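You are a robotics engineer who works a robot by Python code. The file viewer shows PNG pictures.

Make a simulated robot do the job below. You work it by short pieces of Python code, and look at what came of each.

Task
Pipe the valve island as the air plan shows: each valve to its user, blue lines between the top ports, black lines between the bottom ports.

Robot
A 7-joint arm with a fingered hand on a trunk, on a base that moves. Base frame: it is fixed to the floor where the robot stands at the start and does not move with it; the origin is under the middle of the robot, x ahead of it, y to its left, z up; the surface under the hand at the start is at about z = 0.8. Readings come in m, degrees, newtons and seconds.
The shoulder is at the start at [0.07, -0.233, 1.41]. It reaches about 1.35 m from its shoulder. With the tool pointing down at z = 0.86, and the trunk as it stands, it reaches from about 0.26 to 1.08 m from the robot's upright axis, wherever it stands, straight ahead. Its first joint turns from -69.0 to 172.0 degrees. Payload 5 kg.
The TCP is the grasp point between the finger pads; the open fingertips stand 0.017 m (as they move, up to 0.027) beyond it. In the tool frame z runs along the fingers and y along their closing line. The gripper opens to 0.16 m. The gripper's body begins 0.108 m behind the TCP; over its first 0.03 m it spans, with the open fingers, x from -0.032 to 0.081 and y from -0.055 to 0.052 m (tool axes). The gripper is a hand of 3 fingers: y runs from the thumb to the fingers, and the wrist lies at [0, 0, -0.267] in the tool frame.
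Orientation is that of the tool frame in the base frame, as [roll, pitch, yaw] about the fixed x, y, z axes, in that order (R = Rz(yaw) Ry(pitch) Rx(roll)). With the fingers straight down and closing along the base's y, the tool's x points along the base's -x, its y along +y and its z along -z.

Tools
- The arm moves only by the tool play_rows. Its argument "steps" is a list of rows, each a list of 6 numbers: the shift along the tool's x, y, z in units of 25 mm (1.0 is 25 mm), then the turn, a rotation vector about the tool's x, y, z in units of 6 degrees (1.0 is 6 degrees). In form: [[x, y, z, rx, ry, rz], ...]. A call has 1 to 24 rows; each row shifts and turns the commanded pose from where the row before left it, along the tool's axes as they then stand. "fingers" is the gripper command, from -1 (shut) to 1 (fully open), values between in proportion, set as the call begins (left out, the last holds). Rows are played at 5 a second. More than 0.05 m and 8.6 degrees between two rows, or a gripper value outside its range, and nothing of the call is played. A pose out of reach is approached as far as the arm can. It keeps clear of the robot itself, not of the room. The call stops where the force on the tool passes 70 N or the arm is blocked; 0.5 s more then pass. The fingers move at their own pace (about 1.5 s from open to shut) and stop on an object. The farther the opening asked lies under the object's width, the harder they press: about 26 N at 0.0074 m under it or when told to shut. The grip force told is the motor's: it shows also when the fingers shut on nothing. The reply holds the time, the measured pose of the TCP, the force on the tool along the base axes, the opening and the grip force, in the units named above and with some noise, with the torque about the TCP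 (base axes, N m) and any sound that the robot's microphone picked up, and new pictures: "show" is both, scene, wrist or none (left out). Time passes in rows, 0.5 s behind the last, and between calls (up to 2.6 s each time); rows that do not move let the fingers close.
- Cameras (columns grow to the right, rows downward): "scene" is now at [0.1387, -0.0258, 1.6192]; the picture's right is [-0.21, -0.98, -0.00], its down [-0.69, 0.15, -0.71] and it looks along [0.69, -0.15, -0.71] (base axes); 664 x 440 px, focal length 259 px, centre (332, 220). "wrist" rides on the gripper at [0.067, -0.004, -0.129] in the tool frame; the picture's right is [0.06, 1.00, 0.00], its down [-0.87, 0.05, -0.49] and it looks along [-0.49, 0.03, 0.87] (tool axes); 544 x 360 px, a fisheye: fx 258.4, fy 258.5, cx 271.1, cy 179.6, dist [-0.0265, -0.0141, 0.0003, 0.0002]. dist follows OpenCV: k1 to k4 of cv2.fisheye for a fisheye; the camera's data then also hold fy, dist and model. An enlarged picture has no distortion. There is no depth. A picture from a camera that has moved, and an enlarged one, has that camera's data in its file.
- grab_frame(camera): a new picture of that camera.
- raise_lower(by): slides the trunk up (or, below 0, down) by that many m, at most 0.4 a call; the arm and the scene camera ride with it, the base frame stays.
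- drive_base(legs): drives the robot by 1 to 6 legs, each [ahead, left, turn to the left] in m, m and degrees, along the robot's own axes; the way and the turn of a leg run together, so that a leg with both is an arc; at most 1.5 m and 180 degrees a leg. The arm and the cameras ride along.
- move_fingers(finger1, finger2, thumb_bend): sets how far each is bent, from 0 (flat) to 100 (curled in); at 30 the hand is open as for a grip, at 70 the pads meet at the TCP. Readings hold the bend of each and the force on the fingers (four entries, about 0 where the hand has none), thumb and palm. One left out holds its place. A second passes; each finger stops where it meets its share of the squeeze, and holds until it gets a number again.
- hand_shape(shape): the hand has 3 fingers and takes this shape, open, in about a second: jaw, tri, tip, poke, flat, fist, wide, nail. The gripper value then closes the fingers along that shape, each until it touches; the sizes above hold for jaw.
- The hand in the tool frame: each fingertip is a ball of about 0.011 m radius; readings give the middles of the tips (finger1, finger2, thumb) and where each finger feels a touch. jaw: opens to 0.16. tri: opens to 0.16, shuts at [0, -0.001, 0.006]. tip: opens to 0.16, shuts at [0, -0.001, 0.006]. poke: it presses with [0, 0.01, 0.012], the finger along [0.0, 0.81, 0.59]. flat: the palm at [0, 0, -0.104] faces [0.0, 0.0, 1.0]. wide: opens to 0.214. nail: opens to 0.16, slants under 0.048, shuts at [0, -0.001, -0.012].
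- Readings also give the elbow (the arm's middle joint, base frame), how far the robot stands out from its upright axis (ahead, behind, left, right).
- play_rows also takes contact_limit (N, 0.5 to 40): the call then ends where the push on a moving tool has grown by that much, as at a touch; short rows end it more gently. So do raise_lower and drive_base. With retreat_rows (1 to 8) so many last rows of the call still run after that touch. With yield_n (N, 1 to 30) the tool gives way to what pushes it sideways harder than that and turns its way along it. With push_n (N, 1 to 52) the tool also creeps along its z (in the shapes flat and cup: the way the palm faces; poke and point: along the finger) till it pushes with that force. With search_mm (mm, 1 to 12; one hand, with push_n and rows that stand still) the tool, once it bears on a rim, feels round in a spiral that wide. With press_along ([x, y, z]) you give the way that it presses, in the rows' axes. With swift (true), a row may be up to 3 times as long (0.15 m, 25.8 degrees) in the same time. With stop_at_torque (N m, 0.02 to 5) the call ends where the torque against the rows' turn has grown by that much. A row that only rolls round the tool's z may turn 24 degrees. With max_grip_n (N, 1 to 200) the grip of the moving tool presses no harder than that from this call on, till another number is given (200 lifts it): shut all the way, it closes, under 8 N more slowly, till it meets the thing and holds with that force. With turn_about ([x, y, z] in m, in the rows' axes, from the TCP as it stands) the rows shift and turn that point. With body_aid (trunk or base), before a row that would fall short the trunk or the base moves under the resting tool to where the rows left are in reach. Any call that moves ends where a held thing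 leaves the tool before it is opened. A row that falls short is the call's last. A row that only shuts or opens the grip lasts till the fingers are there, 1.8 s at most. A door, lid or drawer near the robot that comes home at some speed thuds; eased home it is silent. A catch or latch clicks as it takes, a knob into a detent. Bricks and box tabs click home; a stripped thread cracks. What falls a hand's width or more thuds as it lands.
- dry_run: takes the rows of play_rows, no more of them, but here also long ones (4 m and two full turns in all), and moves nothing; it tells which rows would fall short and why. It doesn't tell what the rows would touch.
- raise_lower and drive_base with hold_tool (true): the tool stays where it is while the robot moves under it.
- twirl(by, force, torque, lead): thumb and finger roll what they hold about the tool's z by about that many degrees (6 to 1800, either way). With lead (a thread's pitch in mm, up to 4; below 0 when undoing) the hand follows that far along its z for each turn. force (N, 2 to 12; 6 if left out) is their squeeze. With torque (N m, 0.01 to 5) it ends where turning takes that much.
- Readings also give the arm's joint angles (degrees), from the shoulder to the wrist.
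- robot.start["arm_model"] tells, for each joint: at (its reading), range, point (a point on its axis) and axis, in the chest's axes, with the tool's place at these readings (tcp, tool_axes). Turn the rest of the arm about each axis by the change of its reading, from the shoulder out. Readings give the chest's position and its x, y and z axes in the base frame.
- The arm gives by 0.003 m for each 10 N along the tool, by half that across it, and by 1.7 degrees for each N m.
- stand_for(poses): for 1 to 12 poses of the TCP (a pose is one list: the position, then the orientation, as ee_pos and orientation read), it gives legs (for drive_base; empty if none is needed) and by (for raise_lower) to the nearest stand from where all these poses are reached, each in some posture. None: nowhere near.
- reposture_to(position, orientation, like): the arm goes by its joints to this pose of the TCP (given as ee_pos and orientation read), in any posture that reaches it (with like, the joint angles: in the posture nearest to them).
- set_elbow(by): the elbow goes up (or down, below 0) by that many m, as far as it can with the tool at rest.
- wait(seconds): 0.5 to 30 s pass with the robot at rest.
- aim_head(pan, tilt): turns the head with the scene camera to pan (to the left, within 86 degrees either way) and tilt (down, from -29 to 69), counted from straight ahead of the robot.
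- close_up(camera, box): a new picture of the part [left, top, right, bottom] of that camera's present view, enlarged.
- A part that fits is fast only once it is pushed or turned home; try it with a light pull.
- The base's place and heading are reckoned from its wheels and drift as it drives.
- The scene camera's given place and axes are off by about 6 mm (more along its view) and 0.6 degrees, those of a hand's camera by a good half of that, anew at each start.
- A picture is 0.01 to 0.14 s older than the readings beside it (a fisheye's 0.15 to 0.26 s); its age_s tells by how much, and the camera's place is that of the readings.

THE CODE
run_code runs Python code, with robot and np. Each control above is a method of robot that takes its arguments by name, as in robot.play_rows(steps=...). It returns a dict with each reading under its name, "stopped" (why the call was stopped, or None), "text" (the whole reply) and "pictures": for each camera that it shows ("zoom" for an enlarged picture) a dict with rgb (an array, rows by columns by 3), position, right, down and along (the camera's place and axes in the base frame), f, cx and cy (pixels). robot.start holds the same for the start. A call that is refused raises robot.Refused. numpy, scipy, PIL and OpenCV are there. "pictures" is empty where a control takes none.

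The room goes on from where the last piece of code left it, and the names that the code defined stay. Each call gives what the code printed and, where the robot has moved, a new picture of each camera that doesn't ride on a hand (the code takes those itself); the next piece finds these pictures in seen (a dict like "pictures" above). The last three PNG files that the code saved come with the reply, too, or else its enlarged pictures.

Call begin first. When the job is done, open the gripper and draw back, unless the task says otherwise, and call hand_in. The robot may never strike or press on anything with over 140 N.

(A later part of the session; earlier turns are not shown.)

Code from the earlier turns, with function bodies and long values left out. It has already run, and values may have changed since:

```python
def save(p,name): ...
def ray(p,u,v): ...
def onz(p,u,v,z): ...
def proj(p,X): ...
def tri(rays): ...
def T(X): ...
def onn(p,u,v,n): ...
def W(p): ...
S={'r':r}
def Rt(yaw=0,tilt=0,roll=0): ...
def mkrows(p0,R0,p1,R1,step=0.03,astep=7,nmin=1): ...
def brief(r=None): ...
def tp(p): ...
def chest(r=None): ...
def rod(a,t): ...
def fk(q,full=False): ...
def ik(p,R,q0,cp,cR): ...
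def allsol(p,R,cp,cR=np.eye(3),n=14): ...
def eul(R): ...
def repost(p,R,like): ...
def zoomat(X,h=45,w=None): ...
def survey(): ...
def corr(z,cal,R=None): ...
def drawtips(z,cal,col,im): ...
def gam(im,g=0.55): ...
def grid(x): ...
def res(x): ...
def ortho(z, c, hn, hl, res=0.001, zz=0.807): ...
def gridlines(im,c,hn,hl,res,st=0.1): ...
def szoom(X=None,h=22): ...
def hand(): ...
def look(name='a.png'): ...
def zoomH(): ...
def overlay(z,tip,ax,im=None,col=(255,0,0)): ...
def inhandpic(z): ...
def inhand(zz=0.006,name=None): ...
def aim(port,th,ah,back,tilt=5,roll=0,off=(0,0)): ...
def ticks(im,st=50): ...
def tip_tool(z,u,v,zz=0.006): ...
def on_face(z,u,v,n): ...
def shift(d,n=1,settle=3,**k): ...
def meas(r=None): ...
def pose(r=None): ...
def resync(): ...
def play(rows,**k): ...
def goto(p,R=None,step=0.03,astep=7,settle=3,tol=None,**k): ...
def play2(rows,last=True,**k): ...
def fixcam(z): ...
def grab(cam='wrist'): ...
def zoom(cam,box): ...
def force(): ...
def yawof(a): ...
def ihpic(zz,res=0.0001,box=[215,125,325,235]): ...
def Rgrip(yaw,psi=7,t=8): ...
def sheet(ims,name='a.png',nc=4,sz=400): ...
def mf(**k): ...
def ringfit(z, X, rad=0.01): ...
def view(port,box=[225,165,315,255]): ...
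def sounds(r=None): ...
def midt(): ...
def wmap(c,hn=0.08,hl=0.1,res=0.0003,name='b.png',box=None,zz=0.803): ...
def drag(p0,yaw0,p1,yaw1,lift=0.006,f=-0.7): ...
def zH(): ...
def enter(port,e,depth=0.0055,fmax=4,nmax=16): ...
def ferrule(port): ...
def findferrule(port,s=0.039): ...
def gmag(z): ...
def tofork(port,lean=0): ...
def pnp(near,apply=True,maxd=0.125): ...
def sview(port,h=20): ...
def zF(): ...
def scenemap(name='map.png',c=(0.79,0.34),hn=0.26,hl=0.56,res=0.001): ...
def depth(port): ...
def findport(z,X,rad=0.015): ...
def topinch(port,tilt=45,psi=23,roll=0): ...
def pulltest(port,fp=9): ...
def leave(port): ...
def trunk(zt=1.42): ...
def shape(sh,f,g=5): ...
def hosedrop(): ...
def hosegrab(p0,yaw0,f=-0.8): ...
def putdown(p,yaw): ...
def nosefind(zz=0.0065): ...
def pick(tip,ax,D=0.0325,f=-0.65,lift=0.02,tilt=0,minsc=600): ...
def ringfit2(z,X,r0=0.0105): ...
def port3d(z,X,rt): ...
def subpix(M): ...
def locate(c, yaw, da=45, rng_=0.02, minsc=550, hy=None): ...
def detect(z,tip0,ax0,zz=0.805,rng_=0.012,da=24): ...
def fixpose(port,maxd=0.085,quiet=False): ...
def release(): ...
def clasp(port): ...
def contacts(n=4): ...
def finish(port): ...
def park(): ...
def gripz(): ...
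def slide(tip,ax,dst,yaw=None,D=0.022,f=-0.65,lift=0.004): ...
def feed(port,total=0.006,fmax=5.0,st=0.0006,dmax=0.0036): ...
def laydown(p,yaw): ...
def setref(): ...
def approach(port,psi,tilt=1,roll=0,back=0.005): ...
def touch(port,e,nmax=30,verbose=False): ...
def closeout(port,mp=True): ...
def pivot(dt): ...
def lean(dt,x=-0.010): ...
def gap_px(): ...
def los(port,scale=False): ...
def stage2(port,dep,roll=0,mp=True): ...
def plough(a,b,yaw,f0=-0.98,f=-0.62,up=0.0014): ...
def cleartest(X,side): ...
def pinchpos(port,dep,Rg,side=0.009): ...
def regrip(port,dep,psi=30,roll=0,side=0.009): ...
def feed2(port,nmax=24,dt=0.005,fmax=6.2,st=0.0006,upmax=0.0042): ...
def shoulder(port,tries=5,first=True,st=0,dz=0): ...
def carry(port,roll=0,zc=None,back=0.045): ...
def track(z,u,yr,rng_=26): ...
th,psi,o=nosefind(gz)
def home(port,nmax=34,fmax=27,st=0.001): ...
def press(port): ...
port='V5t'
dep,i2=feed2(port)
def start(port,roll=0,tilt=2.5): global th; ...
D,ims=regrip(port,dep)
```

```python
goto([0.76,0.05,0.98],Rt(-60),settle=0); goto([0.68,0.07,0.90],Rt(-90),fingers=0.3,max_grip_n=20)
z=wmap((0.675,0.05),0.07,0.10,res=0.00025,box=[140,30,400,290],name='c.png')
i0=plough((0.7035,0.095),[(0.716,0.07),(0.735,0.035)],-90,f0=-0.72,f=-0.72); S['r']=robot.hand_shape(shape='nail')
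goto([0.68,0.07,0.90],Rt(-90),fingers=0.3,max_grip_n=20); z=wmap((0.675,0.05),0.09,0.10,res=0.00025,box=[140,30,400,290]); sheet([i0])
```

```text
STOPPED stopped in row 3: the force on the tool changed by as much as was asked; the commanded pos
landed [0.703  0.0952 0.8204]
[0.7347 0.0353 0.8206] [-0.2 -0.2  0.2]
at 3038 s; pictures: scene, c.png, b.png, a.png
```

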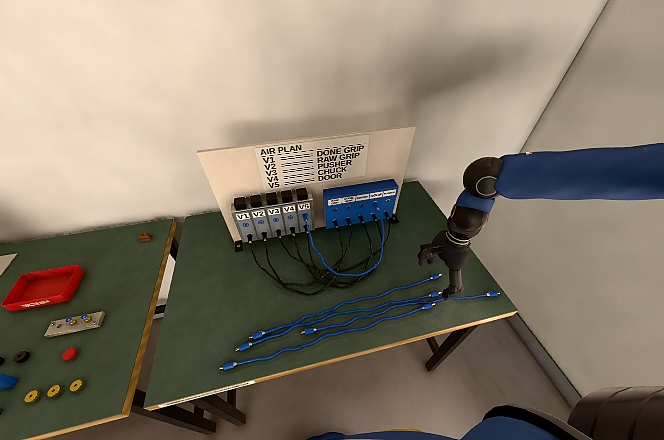

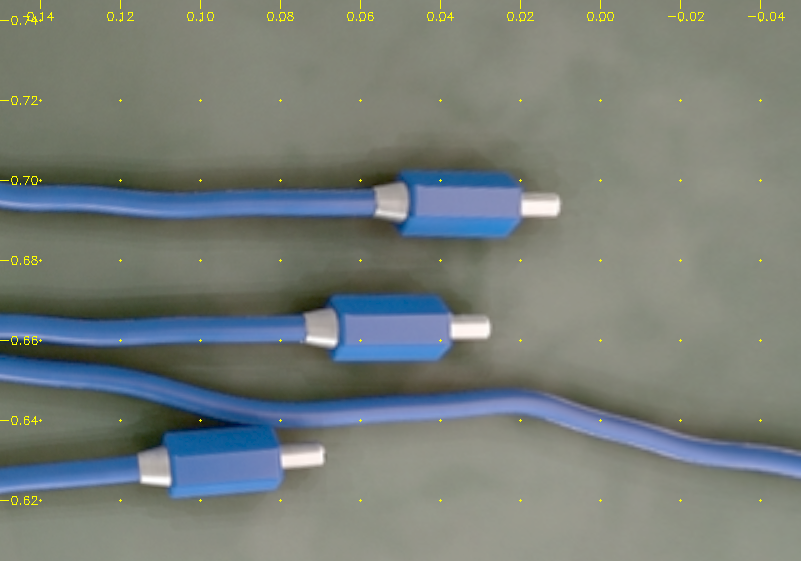

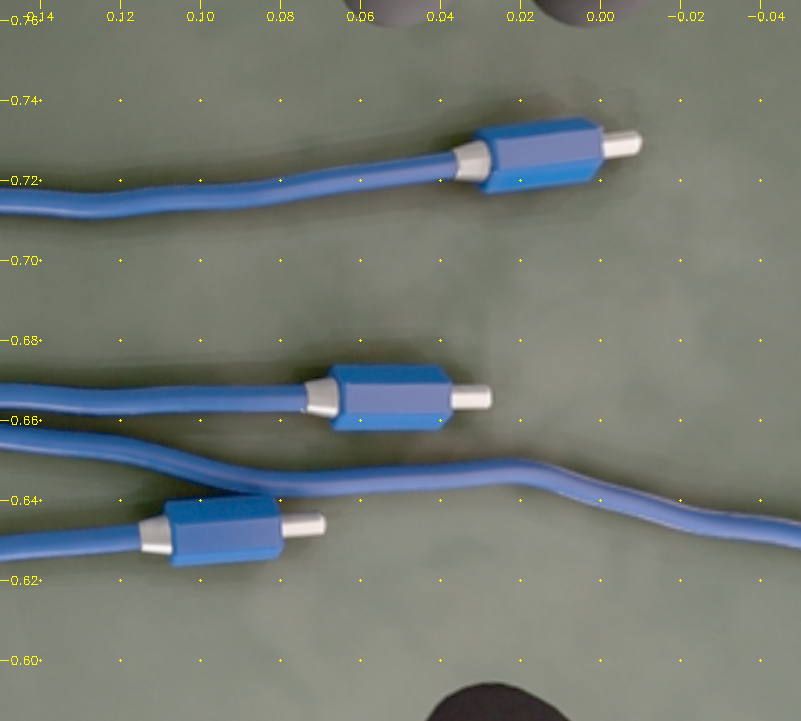

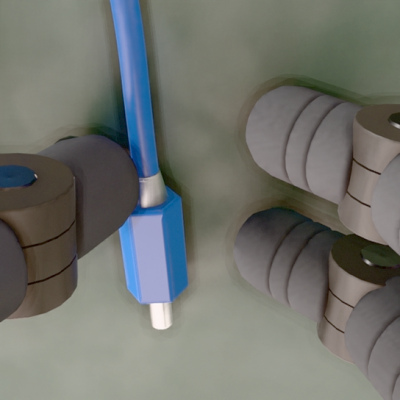

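```python
port='U3t'
tip,ax,im=locate((0.727,0.013),-84,da=10,rng_=0.008); i0=pick(tip,ax,D=0.037,f=-0.68); carry(port,roll=-9,back=0.075); dep,ims=start(port,roll=-9); sheet([i0]+ims+[sview(port)],nc=3)
```

```text
located [ 0.7281 -0.0096  0.805 ] -83.0 1003
STOPPED stopped in row 6: the force on the tool changed by as much as was asked; the commanded pos
down [0.7257 0.0286 0.7984] score 958
tips [[0.0146, 0.0071, -0.011], [-0.0151, 0.0156, -0.0127], [0.0, -0.0182, -0.0131]] ff [0.1, 2.0, 0.0, 0.0, 4.5, 0.1] gap 0.0062 5.0 {'touch': [None, [-0.0159, 0.0082, -0.008], [0.0015, -0.0106, -0.0076]]}
tips [[0.0146, 0.0071, -0.011], [-0.0151, 0.0156, -0.0127], [0.0, -0.0182, -0.0131]] ff [0.1, 2.2, 0.0, 0.0, 4.7, 0.1] gap 0.0057 4.9 {'touch': [None, [-0.0159, 0.0073, -0.0076], [0.0008, -0.0088, -0.0095]]}
nose [ 0.035  -0.0005  0.0071] yaw 5.0 score 380
nose length seen 8.5
ref 0.3 -51.7 54 42 90
aligned [ 4.4  0.9 -2.3] (0.0, -0.0, 0) [-0.   0.1 -0.4] (np.float64(0.004422104598607923), 92)
1.9,-0.2,0.1 | 1.5,0.6,0.7 | 1.1,0.4,-0.9 | 0.7,-0.9,0.2 | 0.3,0.1,0.4
touch [0.3 0.1 0.4] (0.0, -10.7, 0) [-0.8  0.3 -0.3] 0.7 -0.5 102
feed tilt 3.2 d0 -0.7 -0.1:1.4/1.2N(-16) -0.2:1.9/1.5N(-16) -0.2:1.4/1.2N(-16) 0.6:3.2/0.7N(-18) ^0.8:2.0/0.3N(-19) 0.8:2.5/0.3N(-19) ^1.0:2.0/-0.0N(-20) 1.4:4.0/-0.1N(-25) 1.4:4.8/-0.3N(-25) 1.4:5.0/-0.6N(-25) 1.7:6.5/0.0N(-26) ^2.3:6.8/-0.9N(-28) ^3.3:5.9/-1.4N(-29) 3.9:3.7/-1.4N(-30) 4.1:6.0/-0.7N(-30) 4.1:6.9/-0.7N(-31) ^4.3:5.0/-1.5N(-31) 4.3:4.7/-2.0N(-31) 4.3:7.1/-0.4N(-32) ^4.2:7.7/-0.5N(-32) ^4.4:7.8/-0.3N(-34) [-7.8 -0.5 -0.3] [0.0, 3.6, 0.0, 0.0, 6.5, 0.0]
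at 3103 s; pictures: scene, a.png
```

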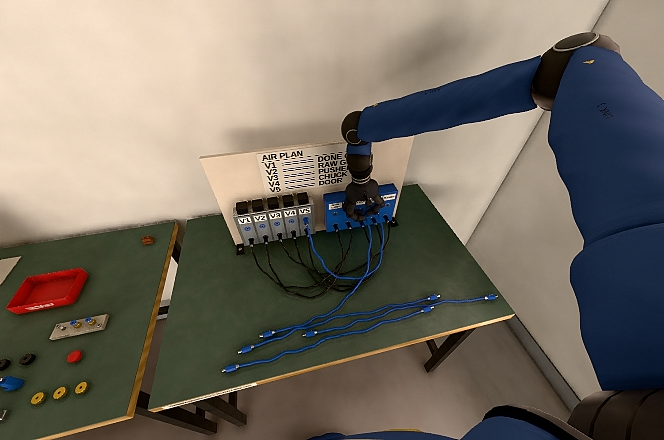

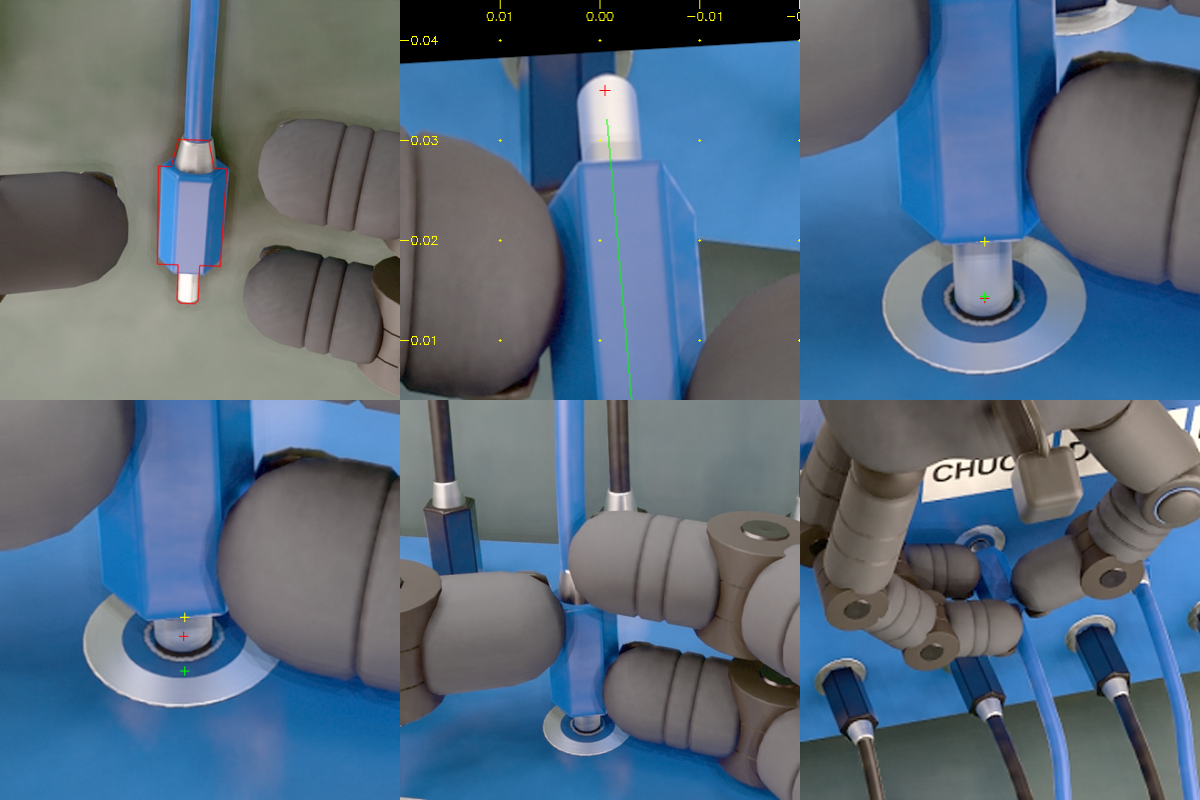

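```python
D,ims=regrip(port,dep); sheet(ims[:4])
```

```text
fix [-0.2 -2.1 -0.8] [('U2b', 76), ('U3b', 80), ('U3t', 87), ('U4b', 57), ('U4t', 86)] [0.6 0.2 0.1 0.2 0.4]
fix [-1.   0.9  0.6] [('U2b', 75), ('U2t', 62), ('U3b', 80), ('U3t', 83), ('U4b', 57), ('U4t', 88)] [0.5 0.3 0.1 0.1 0.2 0.3]
fix [0.3 0.9 0.4] [('U2t', 103), ('U3b', 86), ('U3t', 59)] [0.3 0.2 0.3]
[ 0.2  0.1 -0.1]
contacts f2 [ 4.5 -8.3  0.3] thumb [6.2 8.  1.1] ff [0.0, 1.7, 0.0, 0.0, 3.7, 0.0] dy 0.0271 [-1.2 -0.6  0.4]
  mid [-40.1  -2.2  -1.8]
at 3132 s; pictures: scene, a.png
```

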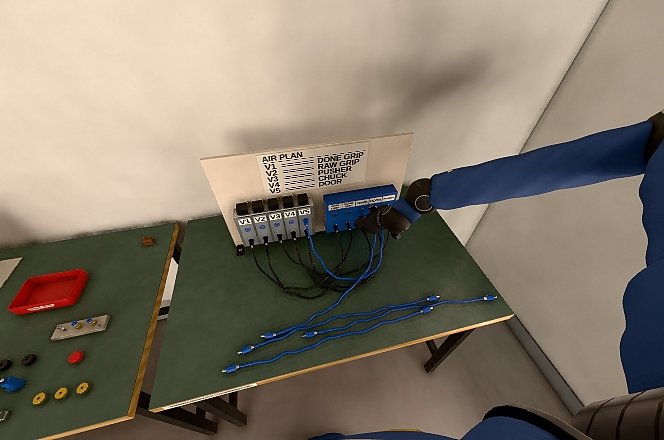

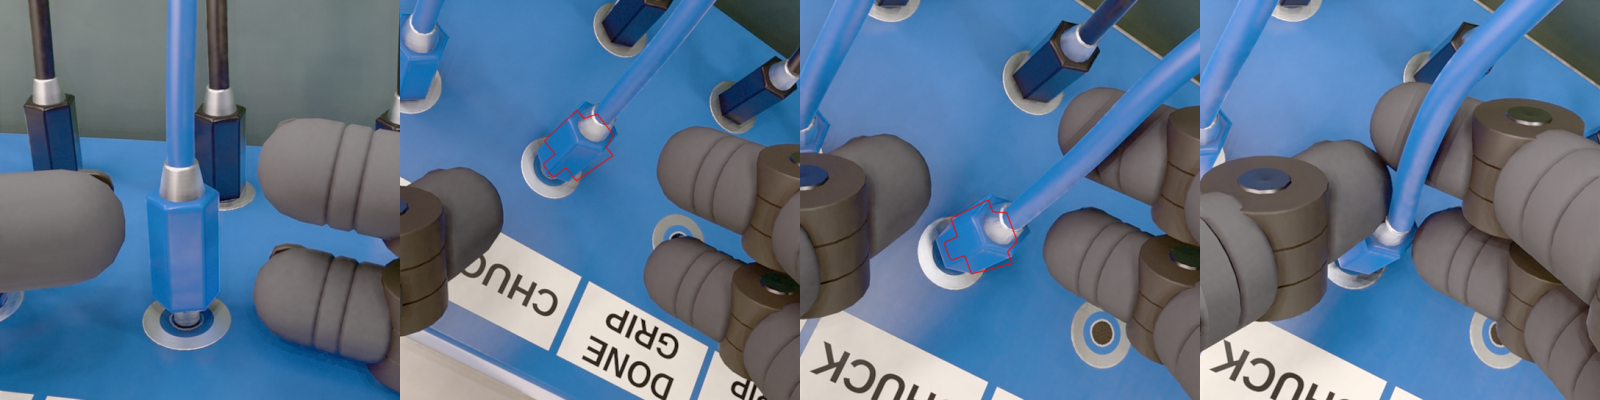

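```python
closeout(port)
```

```text
contacts f2 [ 4.2 -7.5 -0. ] thumb [6.7 7.9 1.6] ff [0.0, 1.6, 0.1, 0.0, 3.7, 0.0] dy 0.0271 [-1.1 -0.4 -0.2]
contacts f2 [ 3.8 -7.8  0.4] thumb [6.2 7.6 1.7] ff [0.0, 1.7, 0.1, 0.1, 3.8, 0.1] dy 0.0271 [-1.7 -0.7 -0.6]
-40/-1:2 -40/-1:5 -39/-1:5 -38/1:7 -37/-0:8 -38/0:8 -37/1:8 -38/-1:10 -37/-1:12 -37/-1:13 -37/-1:13 -32/1:10 ['heard: snap'] mid [-32.4   1.7   1. ] [-10.    0.3   0.1] [0.0, 14.6, 0.0, 0.1, 13.9, 0.1]
pull [4.8, 4.5, 4.4, 8.6] HOLDS
['U1b', 'U2b', 'U3b', 'U3t', 'U4b', 'U4t', 'U5b', 'V1b', 'V2b', 'V3b', 'V4b', 'V5b', 'V5t']
at 3175 s; pictures: scene, map.png, a.png
```

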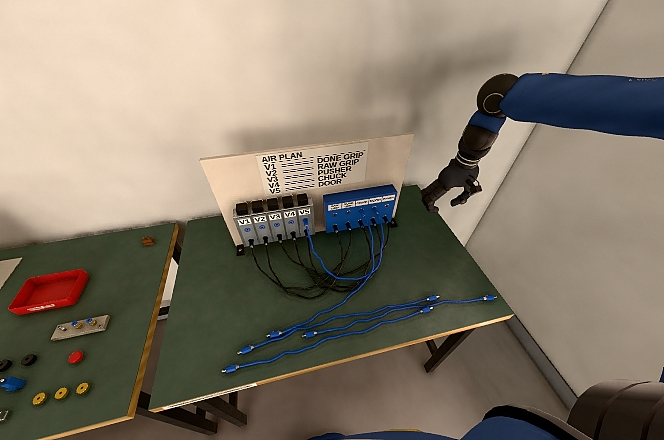

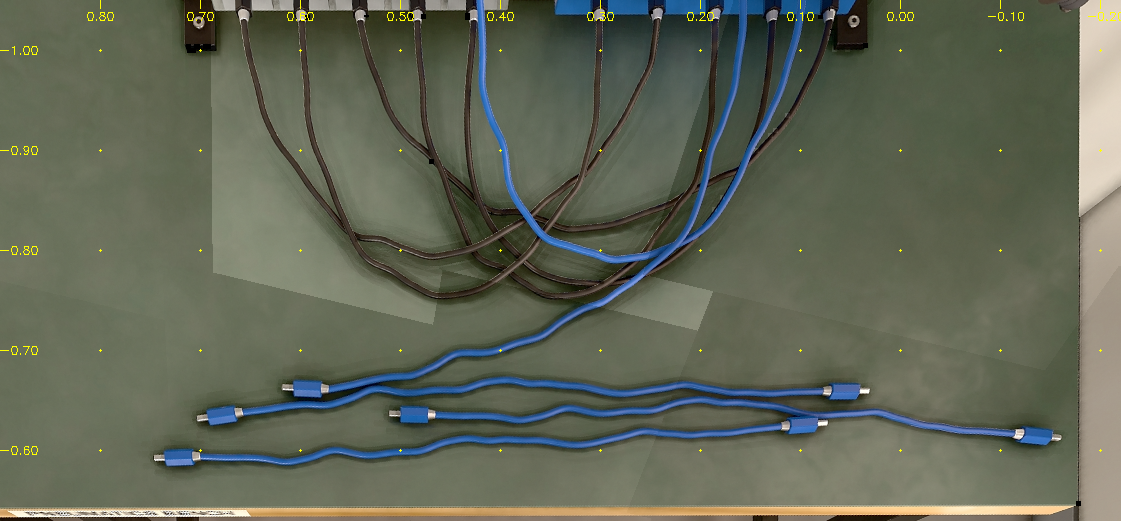

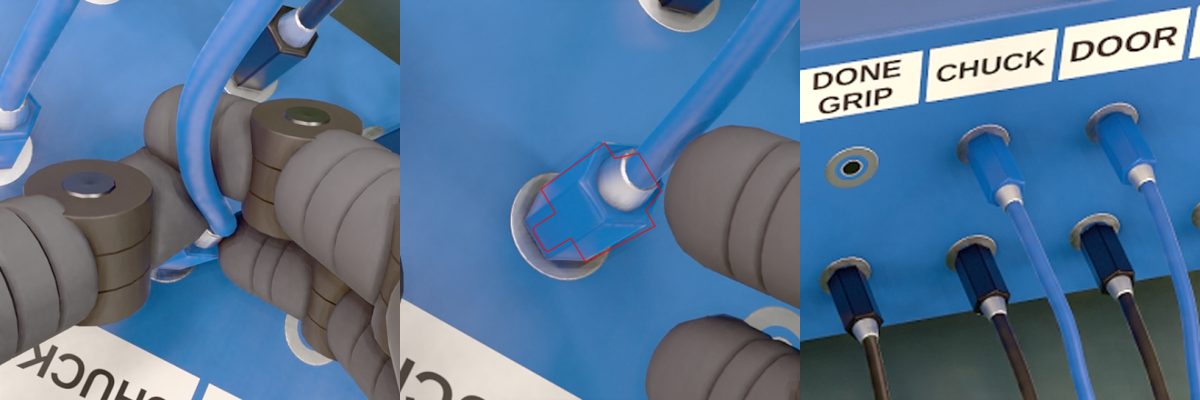

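```python
goto([0.74,0.42,1.06],Rt(40),settle=0)
tip,ax,im=locate((0.666,0.585),88,da=10,rng_=0.012); y=yawof(ax)
a=tip+ax*0.030; b=tip-ax*0.035
i0=plough(a[:2],[b[:2]+np.array([-0.003,0])],y,f=-0.6); S['r']=robot.hand_shape(shape='nail')
goto([0.66,0.56,0.90],Rt(90),fingers=0.3,max_grip_n=20); sheet([im,i0]); z=wmap((0.65,0.59),0.08,0.11,res=0.0003,box=[130,30,410,310])
```

```text
located [0.6688 0.605  0.805 ] 88.0 1226
STOPPED stopped in row 6: the force on the tool changed by as much as was asked; the commanded pos
landed [0.6684 0.6345 0.8199]
[0.6659 0.5707 0.8196] [0.2 1.5 1. ]
at 3209 s; pictures: scene, a.png, b.png
```

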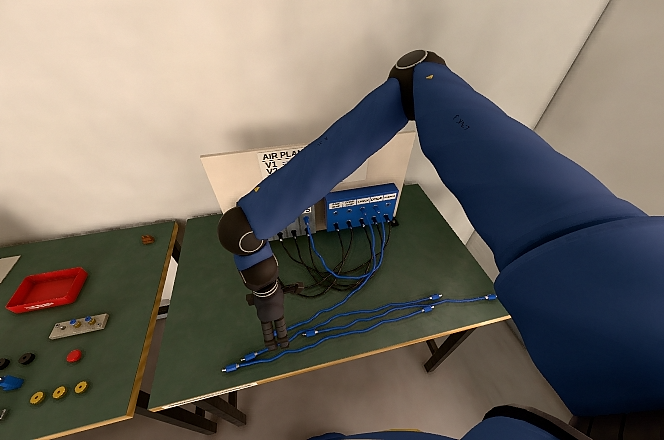

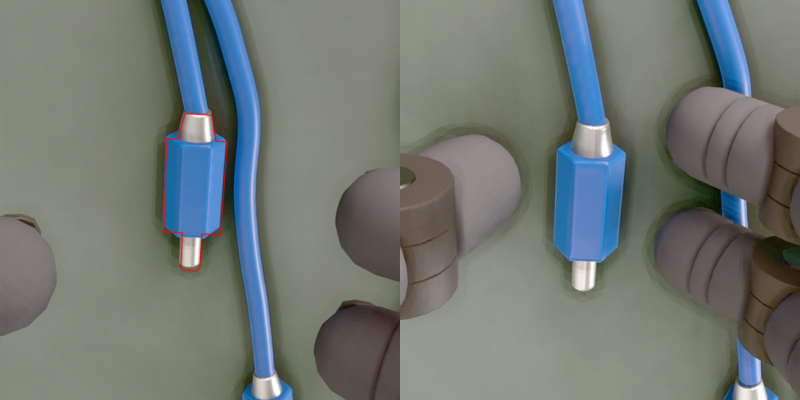

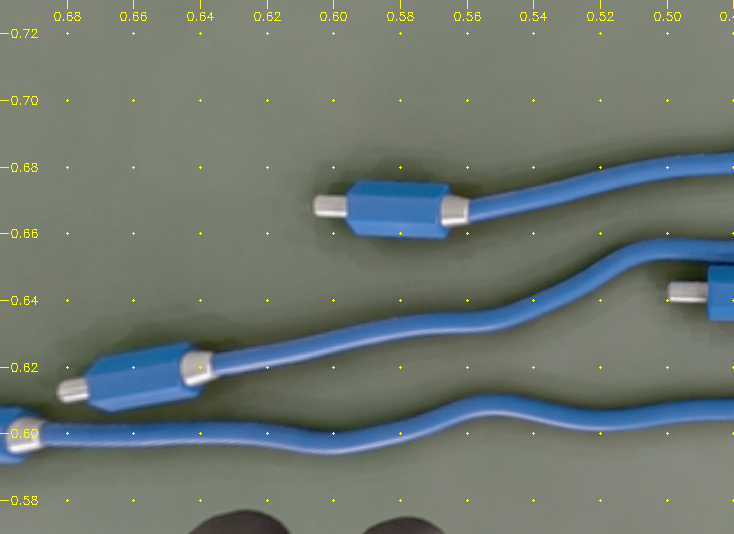

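```python
port='V4t'
tip,ax,im=locate((0.667,0.583),88,da=10,rng_=0.008); i0=pick(tip,ax,D=0.037,f=-0.71); carry(port,roll=-9,back=0.075); dep,ims=start(port,roll=-9); sheet([i0]+ims+[sview(port)],nc=3)
```

```text
located [0.6686 0.6065 0.805 ] 88.0 1261
STOPPED stopped in row 5: the force on the tool changed by as much as was asked; the commanded pos
down [0.6654 0.5696 0.8007] score 1238
tips [[0.0147, 0.0079, -0.011], [-0.0156, 0.0142, -0.0123], [0.0002, -0.0157, -0.0129]] ff [0.1, 1.5, 0.0, 0.0, 3.9, 0.0] gap 0.0037 5.1 {'touch': [None, [-0.0165, 0.0057, -0.0058], [-0.0008, -0.0069, -0.0081]]}
tips [[0.0147, 0.0079, -0.011], [-0.0156, 0.0142, -0.0123], [0.0002, -0.0157, -0.0129]] ff [0.0, 1.3, 0.0, 0.1, 3.5, 0.0] gap 0.0037 5.4 {'touch': [None, [-0.0163, 0.0058, -0.006], [-0.0005, -0.0068, -0.0077]]}
nose [ 0.0332 -0.0025  0.0038] yaw -2.0 score 248
nose length seen 8.0
ref 0.2 -48.0 54 56 90
aligned [ 4.3  0.1 -1.6] (0.0, 1.8, 0) [-0.2 -0.1 -0.2] (np.float64(0.004273471869385426), 77)
3.6,0.8,-1.2 | 2.9,-0.4,-0.4 | 2.5,-1.0,-0.3 | 2.1,-0.5,-1.2
touch [ 2.1 -0.5 -1.2] (0.0, 3.5, 0) [-0.7  0.8  0.1] 1.4 1.3 78
feed tilt 2.1 d0 1.8 1.9:1.0/0.2N(3) 2.6:2.0/-0.2N(1) 2.6:1.9/0.3N(1) 3.3:3.2/0.7N(1) 3.4:3.7/0.7N(1) 4.0:4.3/0.3N(0) 4.2:3.9/0.0N(-1) 4.2:4.3/-0.1N(0) 5.9:3.3/0.1N(-1) [-3.3  0.3  0.1] [0.0, 3.3, 0.1, 0.0, 5.1, 0.0]
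at 3253 s; pictures: scene, a.png
```

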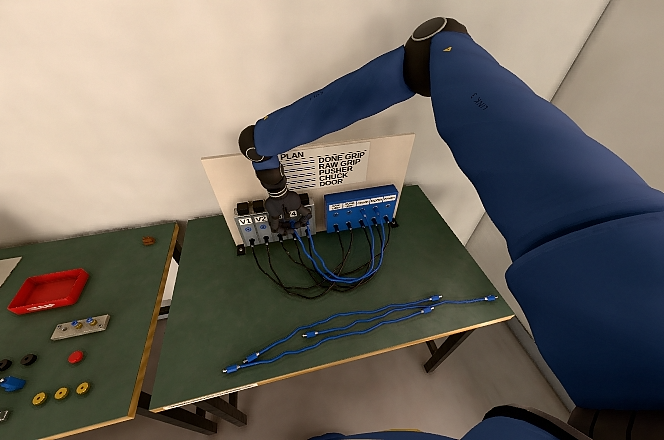

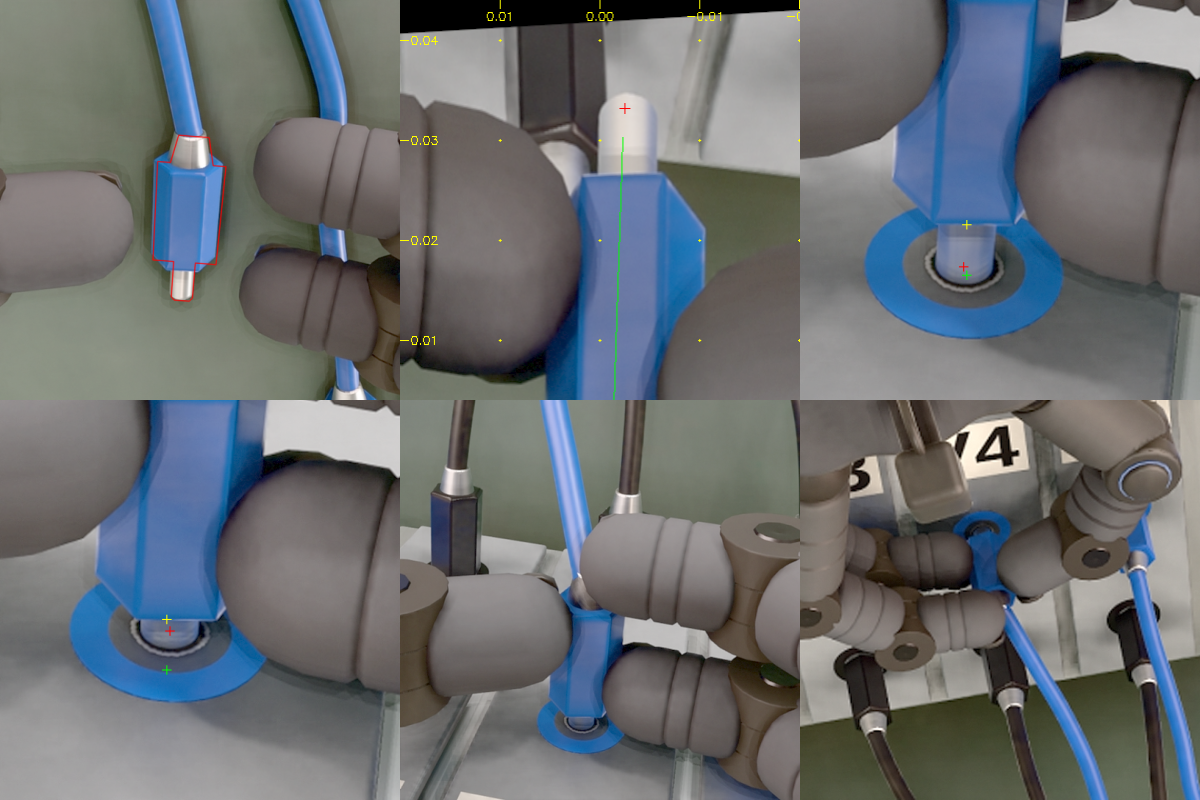

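```python
D,ims=regrip(port,dep-0.0004); sheet(ims[:4])
```

```text
fix [-0.6 -0.8  0. ] [('V3b', 69), ('V4b', 59), ('V4t', 87), ('V5b', 55), ('V5t', 82)] [0.5 0.2 0.2 0.1 0.3]
fix [-0.1 -0.4 -1.1] [('V3b', 67), ('V3t', 56), ('V4b', 50), ('V4t', 84), ('V5b', 55), ('V5t', 86)] [0.4 0.2 0.  0.2 0.2 0.2]
fix [-0.9  0.1 -0. ] [('V3t', 108), ('V4b', 56), ('V4t', 60), ('V5b', 66)] [0.1 0.1 0.3 0.1]
[-0.1  0.3 -0.4]
contacts f2 [ 2.4 -9.1  0.1] thumb [ 2.6 10.3  0.5] ff [0.0, 1.4, 0.0, 0.1, 1.9, 0.1] dy 0.0316 [ 0.1 -0.  -0.7]
  mid [-35.6  -2.2   0.2]
contacts f2 [ 3.4 -7.5 -1.5] thumb [3.  9.8 1.5] ff [0.0, 1.8, 0.0, 0.0, 1.4, 0.0] dy 0.0293 [-0.4  0.4  0.1]
  mid [-37.4  -2.    1.8]
at 3286 s; pictures: scene, a.png
```

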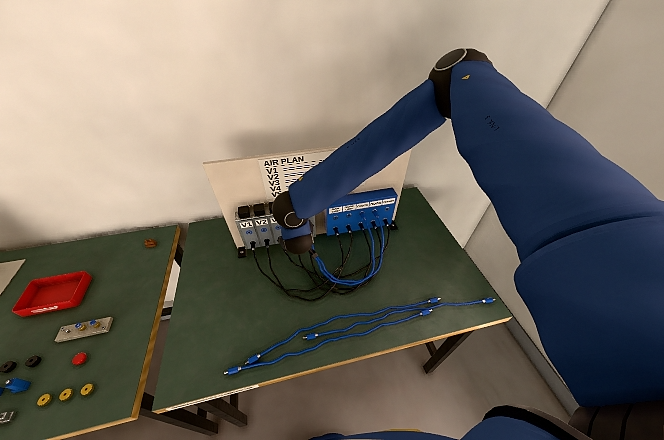

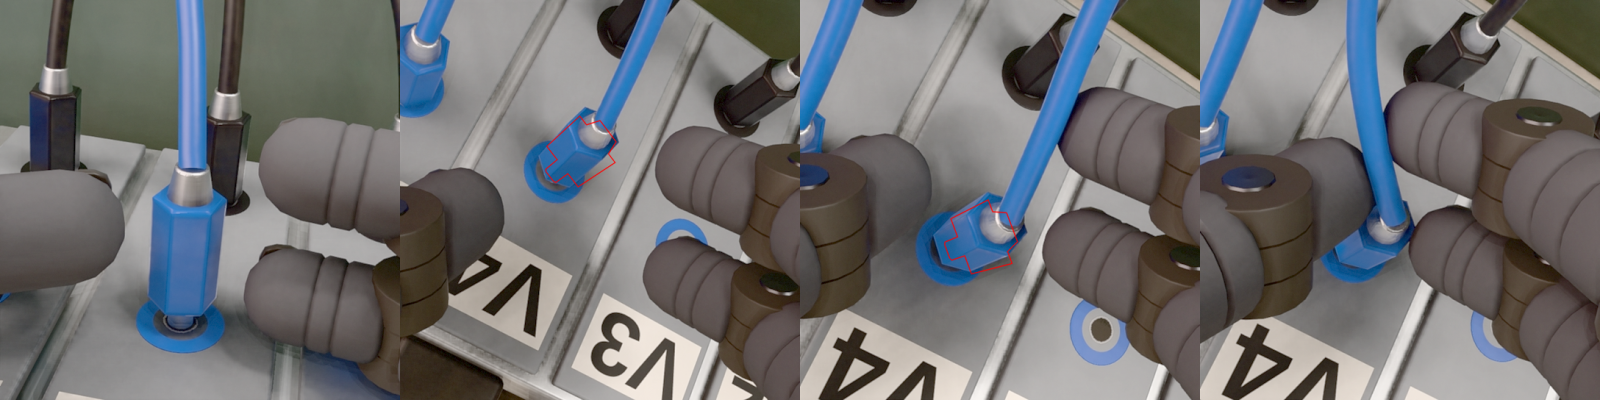

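```python
closeout(port)
```

```text
contacts f2 [ 4.3 -6.9 -0.8] thumb [4.2 9.  1.2] ff [0.0, 2.7, 0.0, 0.0, 2.3, 0.0] dy 0.0288 [-0.1 -0.3 -0.2]
contacts f2 [ 3.9 -7.  -0.3] thumb [4.3 9.  0.6] ff [0.0, 6.2, 0.0, 0.1, 4.8, 0.1] dy 0.0283 [-0.5  0.4  0.2]
-38/2:1 -38/3:3 -38/2:4 -37/1:7 -37/1:7 -37/1:8 -37/3:9 -35/2:10 -35/1:12 -35/-0:12 -32/2:9 ['heard: snap'] mid [-31.9   1.3   1.9] [-9.4 -0.1 -0.1] [0.0, 13.2, 0.0, 0.0, 11.4, 0.0]
pose differs [ 0.0059 -0.0006 -0.0015] [0.0613 0.0355 0.0706]
pull [3.9, 6.2, 6.5, 8.8] HOLDS
['U1b', 'U2b', 'U3b', 'U3t', 'U4b', 'U4t', 'U5b', 'V1b', 'V2b', 'V3b', 'V4b', 'V4t', 'V5b', 'V5t']
at 3328 s; pictures: scene, map.png, a.png
```

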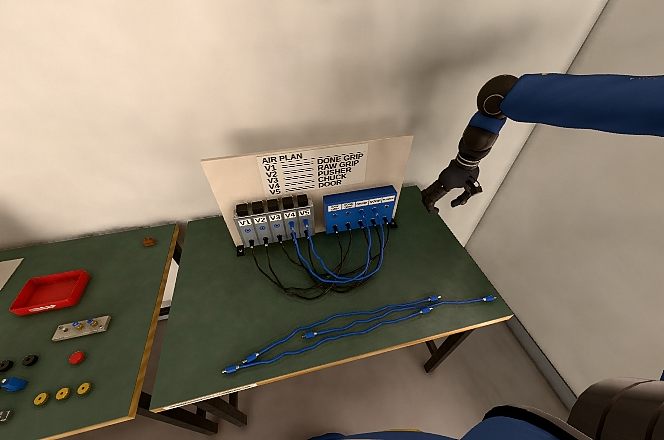

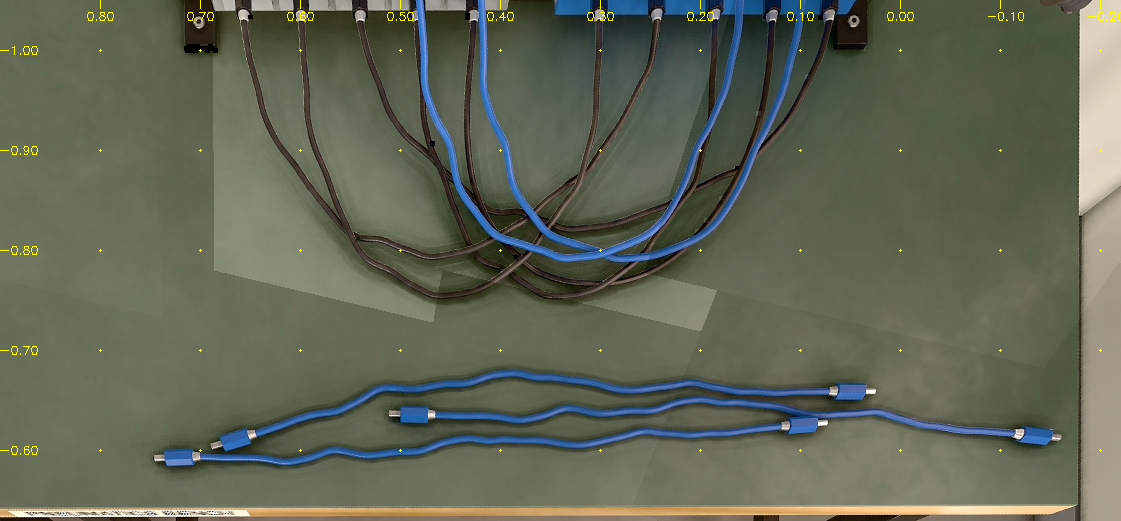

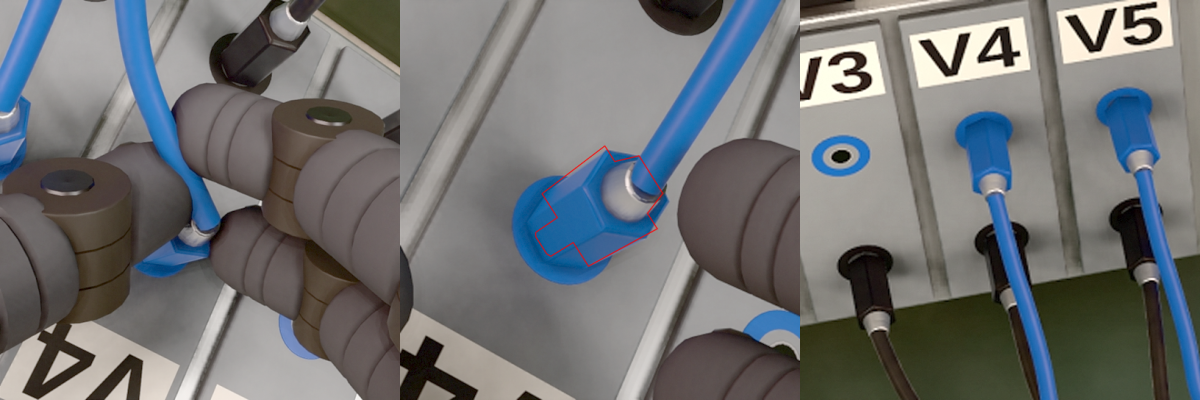

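```python
goto([0.74,0.03,0.98],Rt(-60),settle=0)
tip,ax,im=locate((0.663,0.044),-90,da=10,rng_=0.012); y=yawof(ax)
a=tip+ax*0.030; b=tip-ax*0.037
i0=plough(a[:2]+np.array([0.002,0]),[b[:2]+np.array([-0.001,0])],y,f=-0.6); S['r']=robot.hand_shape(shape='nail')
goto([0.65,0.07,0.90],Rt(-90),fingers=0.3,max_grip_n=20); sheet([im,i0]); z=wmap((0.65,0.05),0.08,0.11,res=0.0003,box=[130,30,410,310])
```

```text
located [0.6637 0.0223 0.805 ] -89.0 1020
STOPPED stopped in row 6: the force on the tool changed by as much as was asked; the commanded pos
landed [ 0.6659 -0.0063  0.8181]
[0.6628 0.0593 0.8196] [ 0.6 -0.9  2.5]
at 3359 s; pictures: scene, a.png, b.png
```

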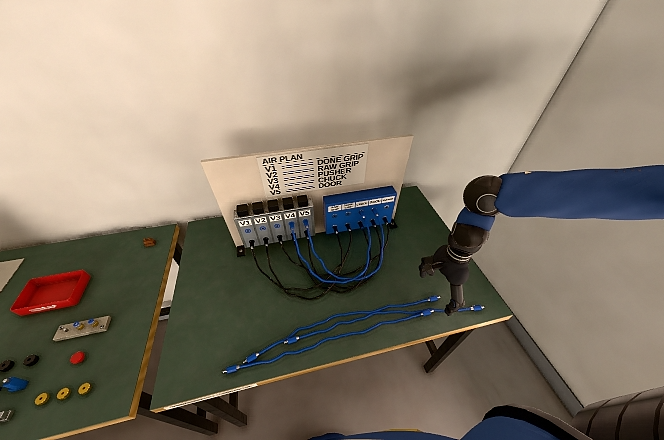

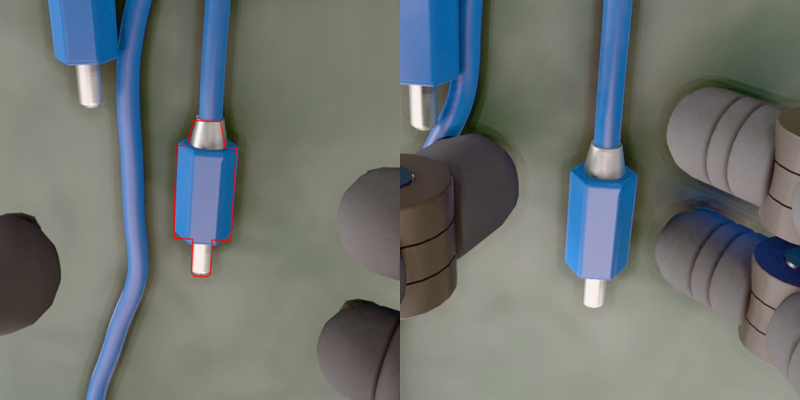

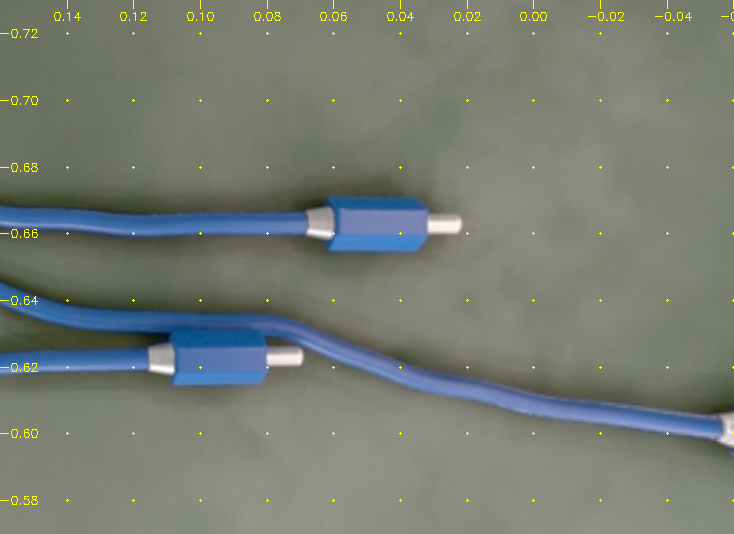

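```python
port='U5t'
tip,ax,im=locate((0.663,0.045),-90,da=10,rng_=0.008); i0=pick(tip,ax,D=0.037,f=-0.71); carry(port,roll=12,back=0.075); dep,ims=start(port,roll=12); sheet([i0]+ims+[sview(port)],nc=3)
```

```text
located [0.6644 0.0218 0.805 ] -89.0 997
STOPPED stopped in row 6: the force on the tool changed by as much as was asked; the commanded pos
down [0.6655 0.058  0.8012] score 985
tips [[0.0154, 0.0085, -0.011], [-0.0154, 0.0137, -0.0113], [0.0001, -0.0168, -0.0133]] ff [0.0, 2.5, 0.1, 0.0, 5.4, 0.0] gap 0.0029 4.9 {'touch': [None, [-0.0167, 0.0052, -0.006], [-0.0009, -0.0078, -0.0068]]}
tips [[0.0151, 0.0076, -0.0109], [-0.0154, 0.0137, -0.0113], [0.0001, -0.0168, -0.0133]] ff [0.1, 2.4, 0.1, 0.0, 5.7, 0.0] gap 0.0024 5.1 {'touch': [None, [-0.0169, 0.0049, -0.0063], [-0.0009, -0.0078, -0.006]]}
nose [ 0.0335 -0.0034  0.0041] yaw -2.0 score 347
nose length seen 8.0
ref -0.4 -48.7 54 50 90
aligned [ 5.1  0.7 -0.8] (0.0, -0.4, 0) [ 0.3  0.3 -0.3] (np.float64(0.005116703415922297), 83)
3.0,-0.4,0.4 | 2.3,-0.0,0.0 | 1.9,-0.1,0.4 | 1.5,-0.1,-0.1 | 1.1,-0.3,0.2
touch [ 1.1 -0.3  0.2] (0.0, 2.2, 0) [-1.  -0.2  0.6] 0.4 1.6 97
feed tilt 3.1 d0 -0.0 1.5:1.6/1.0N(3) 2.1:2.1/0.6N(1) 2.1:2.1/0.4N(1) 2.4:3.2/0.9N(2) 2.6:3.6/1.0N(1) 3.4:5.3/0.5N(-1) 3.4:5.7/0.9N(-1) 4.8:4.6/0.0N(-4) 4.8:4.7/-0.1N(-4) 4.9:6.2/0.8N(-6) [-6.2  0.9  0.8] [0.0, 3.9, 0.1, 0.0, 5.3, 0.0]
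at 3407 s; pictures: scene, a.png
```

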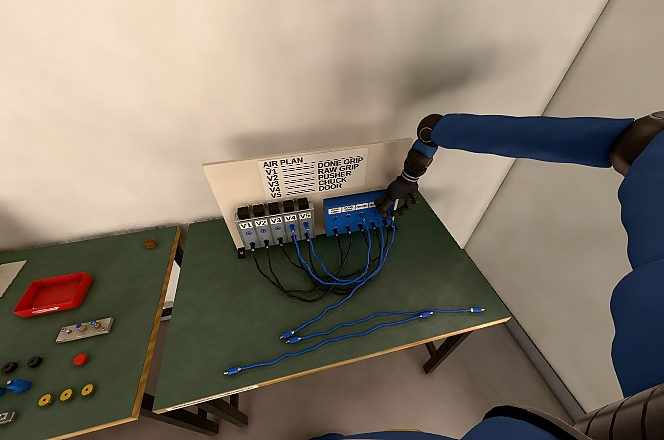

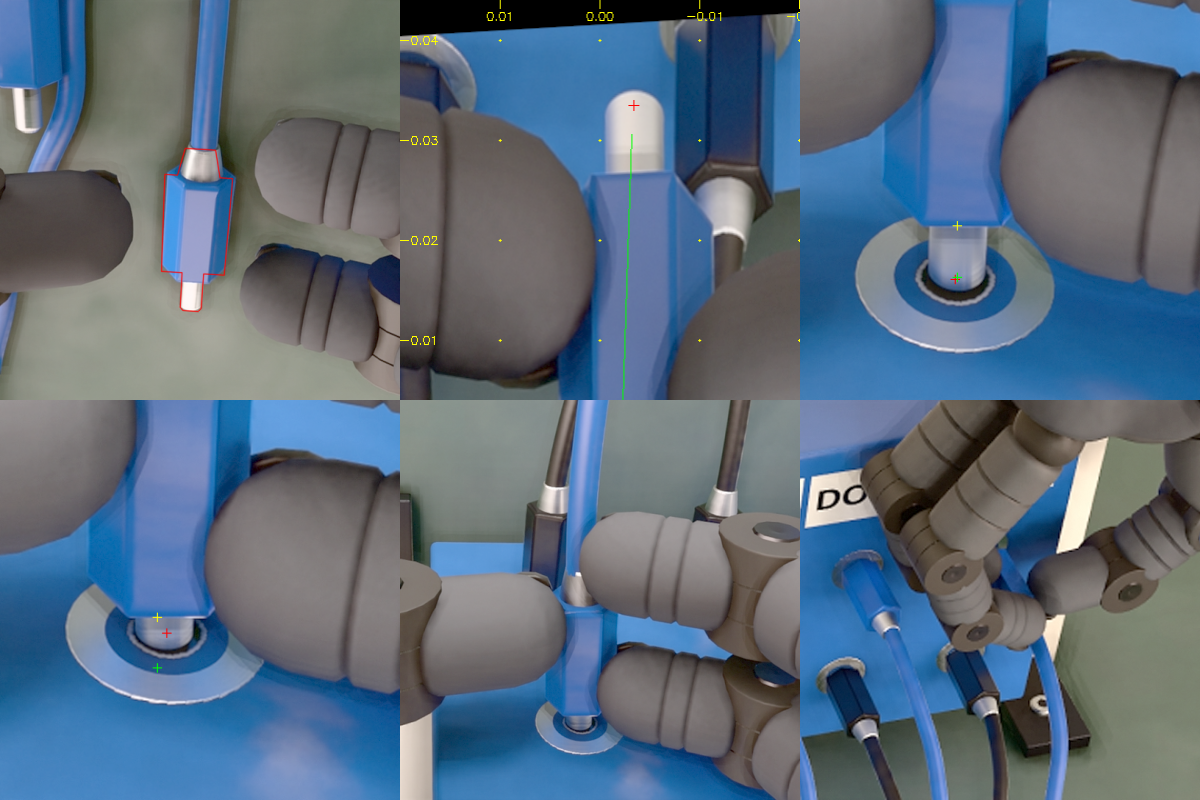

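```python
D,ims=regrip(port,dep,roll=10,side=0.005); sheet(ims,nc=3)
```

```text
fix [-1.6  0.6  0.8] [('U4b', 72), ('U4t', 53), ('U5b', 78), ('U5t', 82)] [0.3 0.2 0.2 0.4]
fix [ 0.3  0.1 -0.9] [('U4b', 75), ('U5b', 75), ('U5t', 79)] [0.3 0.1 0.3]
fix [-1.  -0.3  0.4] [('U4t', 57), ('U5b', 79), ('U5t', 82)] [0.4 0.3 0.3]
[ 0.1 -0.1  0.3]
contacts f2 [ 1.1 -8.3 -1.9] thumb [ 2.1 10.1 -2.7] ff [0.0, 0.8, 0.0, 0.0, 4.0, 0.0] dy 0.0306 [ 1.  -0.5  0.7]
  mid [-34.4  -4.1  -0.5]
contacts f2 [ 1.9 -7.8 -0.6] thumb [ 1.9  9.2 -1.4] ff [0.1, 1.6, 0.1, 0.0, 3.5, 0.0] dy 0.0298 [ 0.2 -0.2  0.9]
  mid [-35.2  -3.2  -2.8]
contacts f2 [ 4.  -7.4 -0.6] thumb [6.9 8.5 0.6] ff [0.1, 2.5, 0.0, 0.0, 4.4, 0.0] dy 0.0278 [-0.3 -0.9  0.1]
  mid [-39.1  -3.3  -3.6]
at 3446 s; pictures: scene, a.png
```

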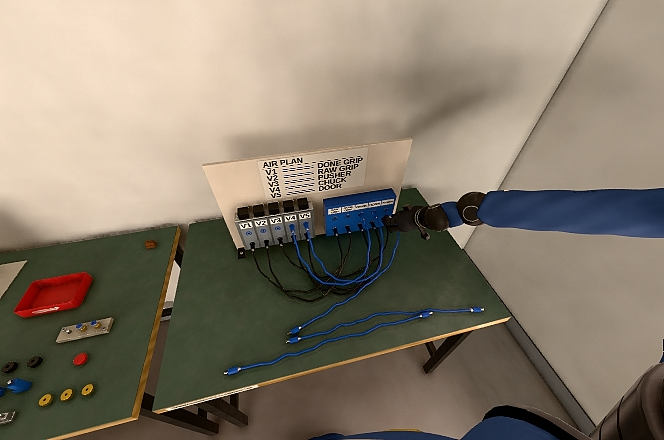

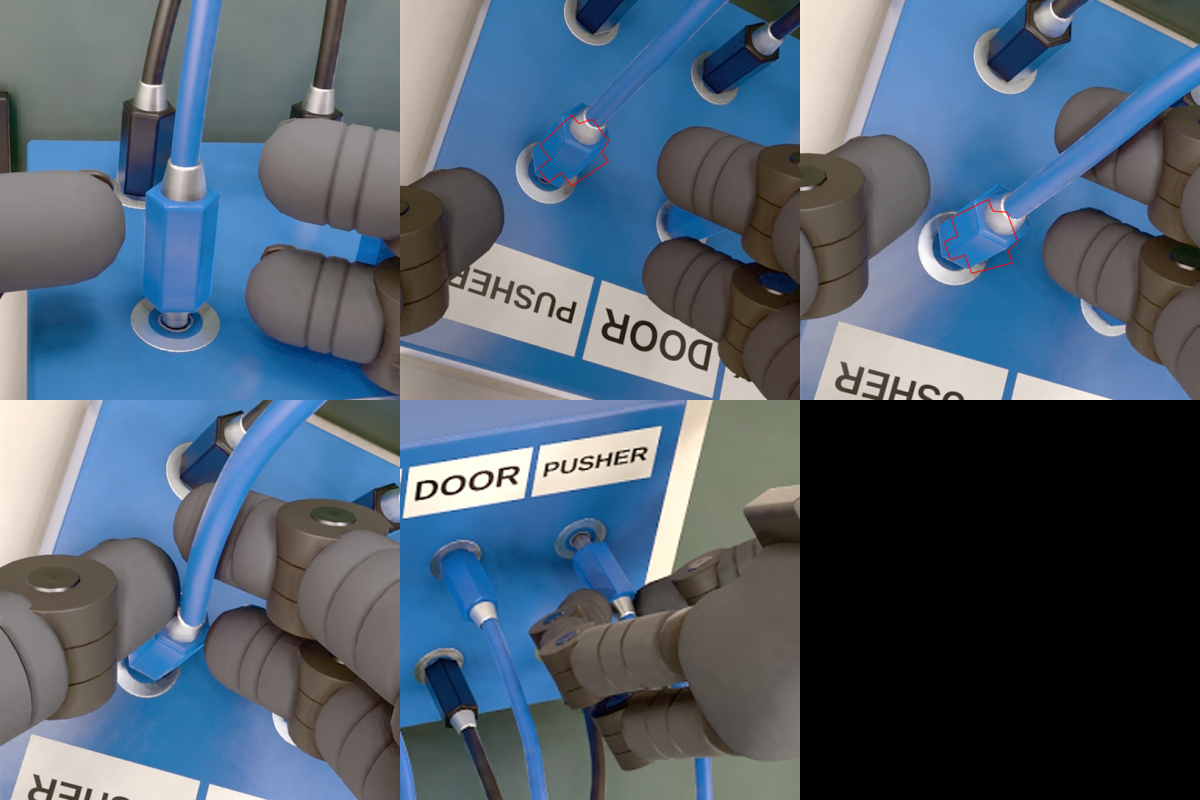

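```python
shift([0,0.0012,0.0015],n=2); print(force().round(1)); closeout(port)
```

```text
[-2.3 -1.4 -0.7]
contacts f2 [ 3.5 -6.7 -0.2] thumb [5.1 9.  1. ] ff [0.0, 2.7, 0.0, 0.1, 6.4, 0.1] dy 0.0278 [-3.5 -2.4 -1. ]
contacts f2 [ 3.2 -6.9 -0.4] thumb [4.8 9.  0.2] ff [0.0, 2.6, 0.0, 0.0, 6.1, 0.0] dy 0.0278 [-3.1 -2.1 -0.7]
-38/-1:3 -38/-2:4 -38/-3:6 -38/-3:8 -38/-2:9 -38/-2:9 -38/-3:10 -38/-3:12 -37/-2:17 -36/-2:17 -35/0:17 -34/1:18 -32/-0:13 ['heard: snap'] mid [-31.5  -0.5  -0.1] [-13.   -1.7  -0.6] [0.1, 15.1, 0.0, 0.0, 19.2, 0.0]
pull [4.8, 6.8, 8.0] HOLDS
['U1b', 'U2b', 'U3b', 'U3t', 'U4b', 'U4t', 'U5b', 'U5t', 'V1b', 'V2b', 'V3b', 'V4b', 'V4t', 'V5b', 'V5t']
at 3488 s; pictures: scene, map.png, a.png
```

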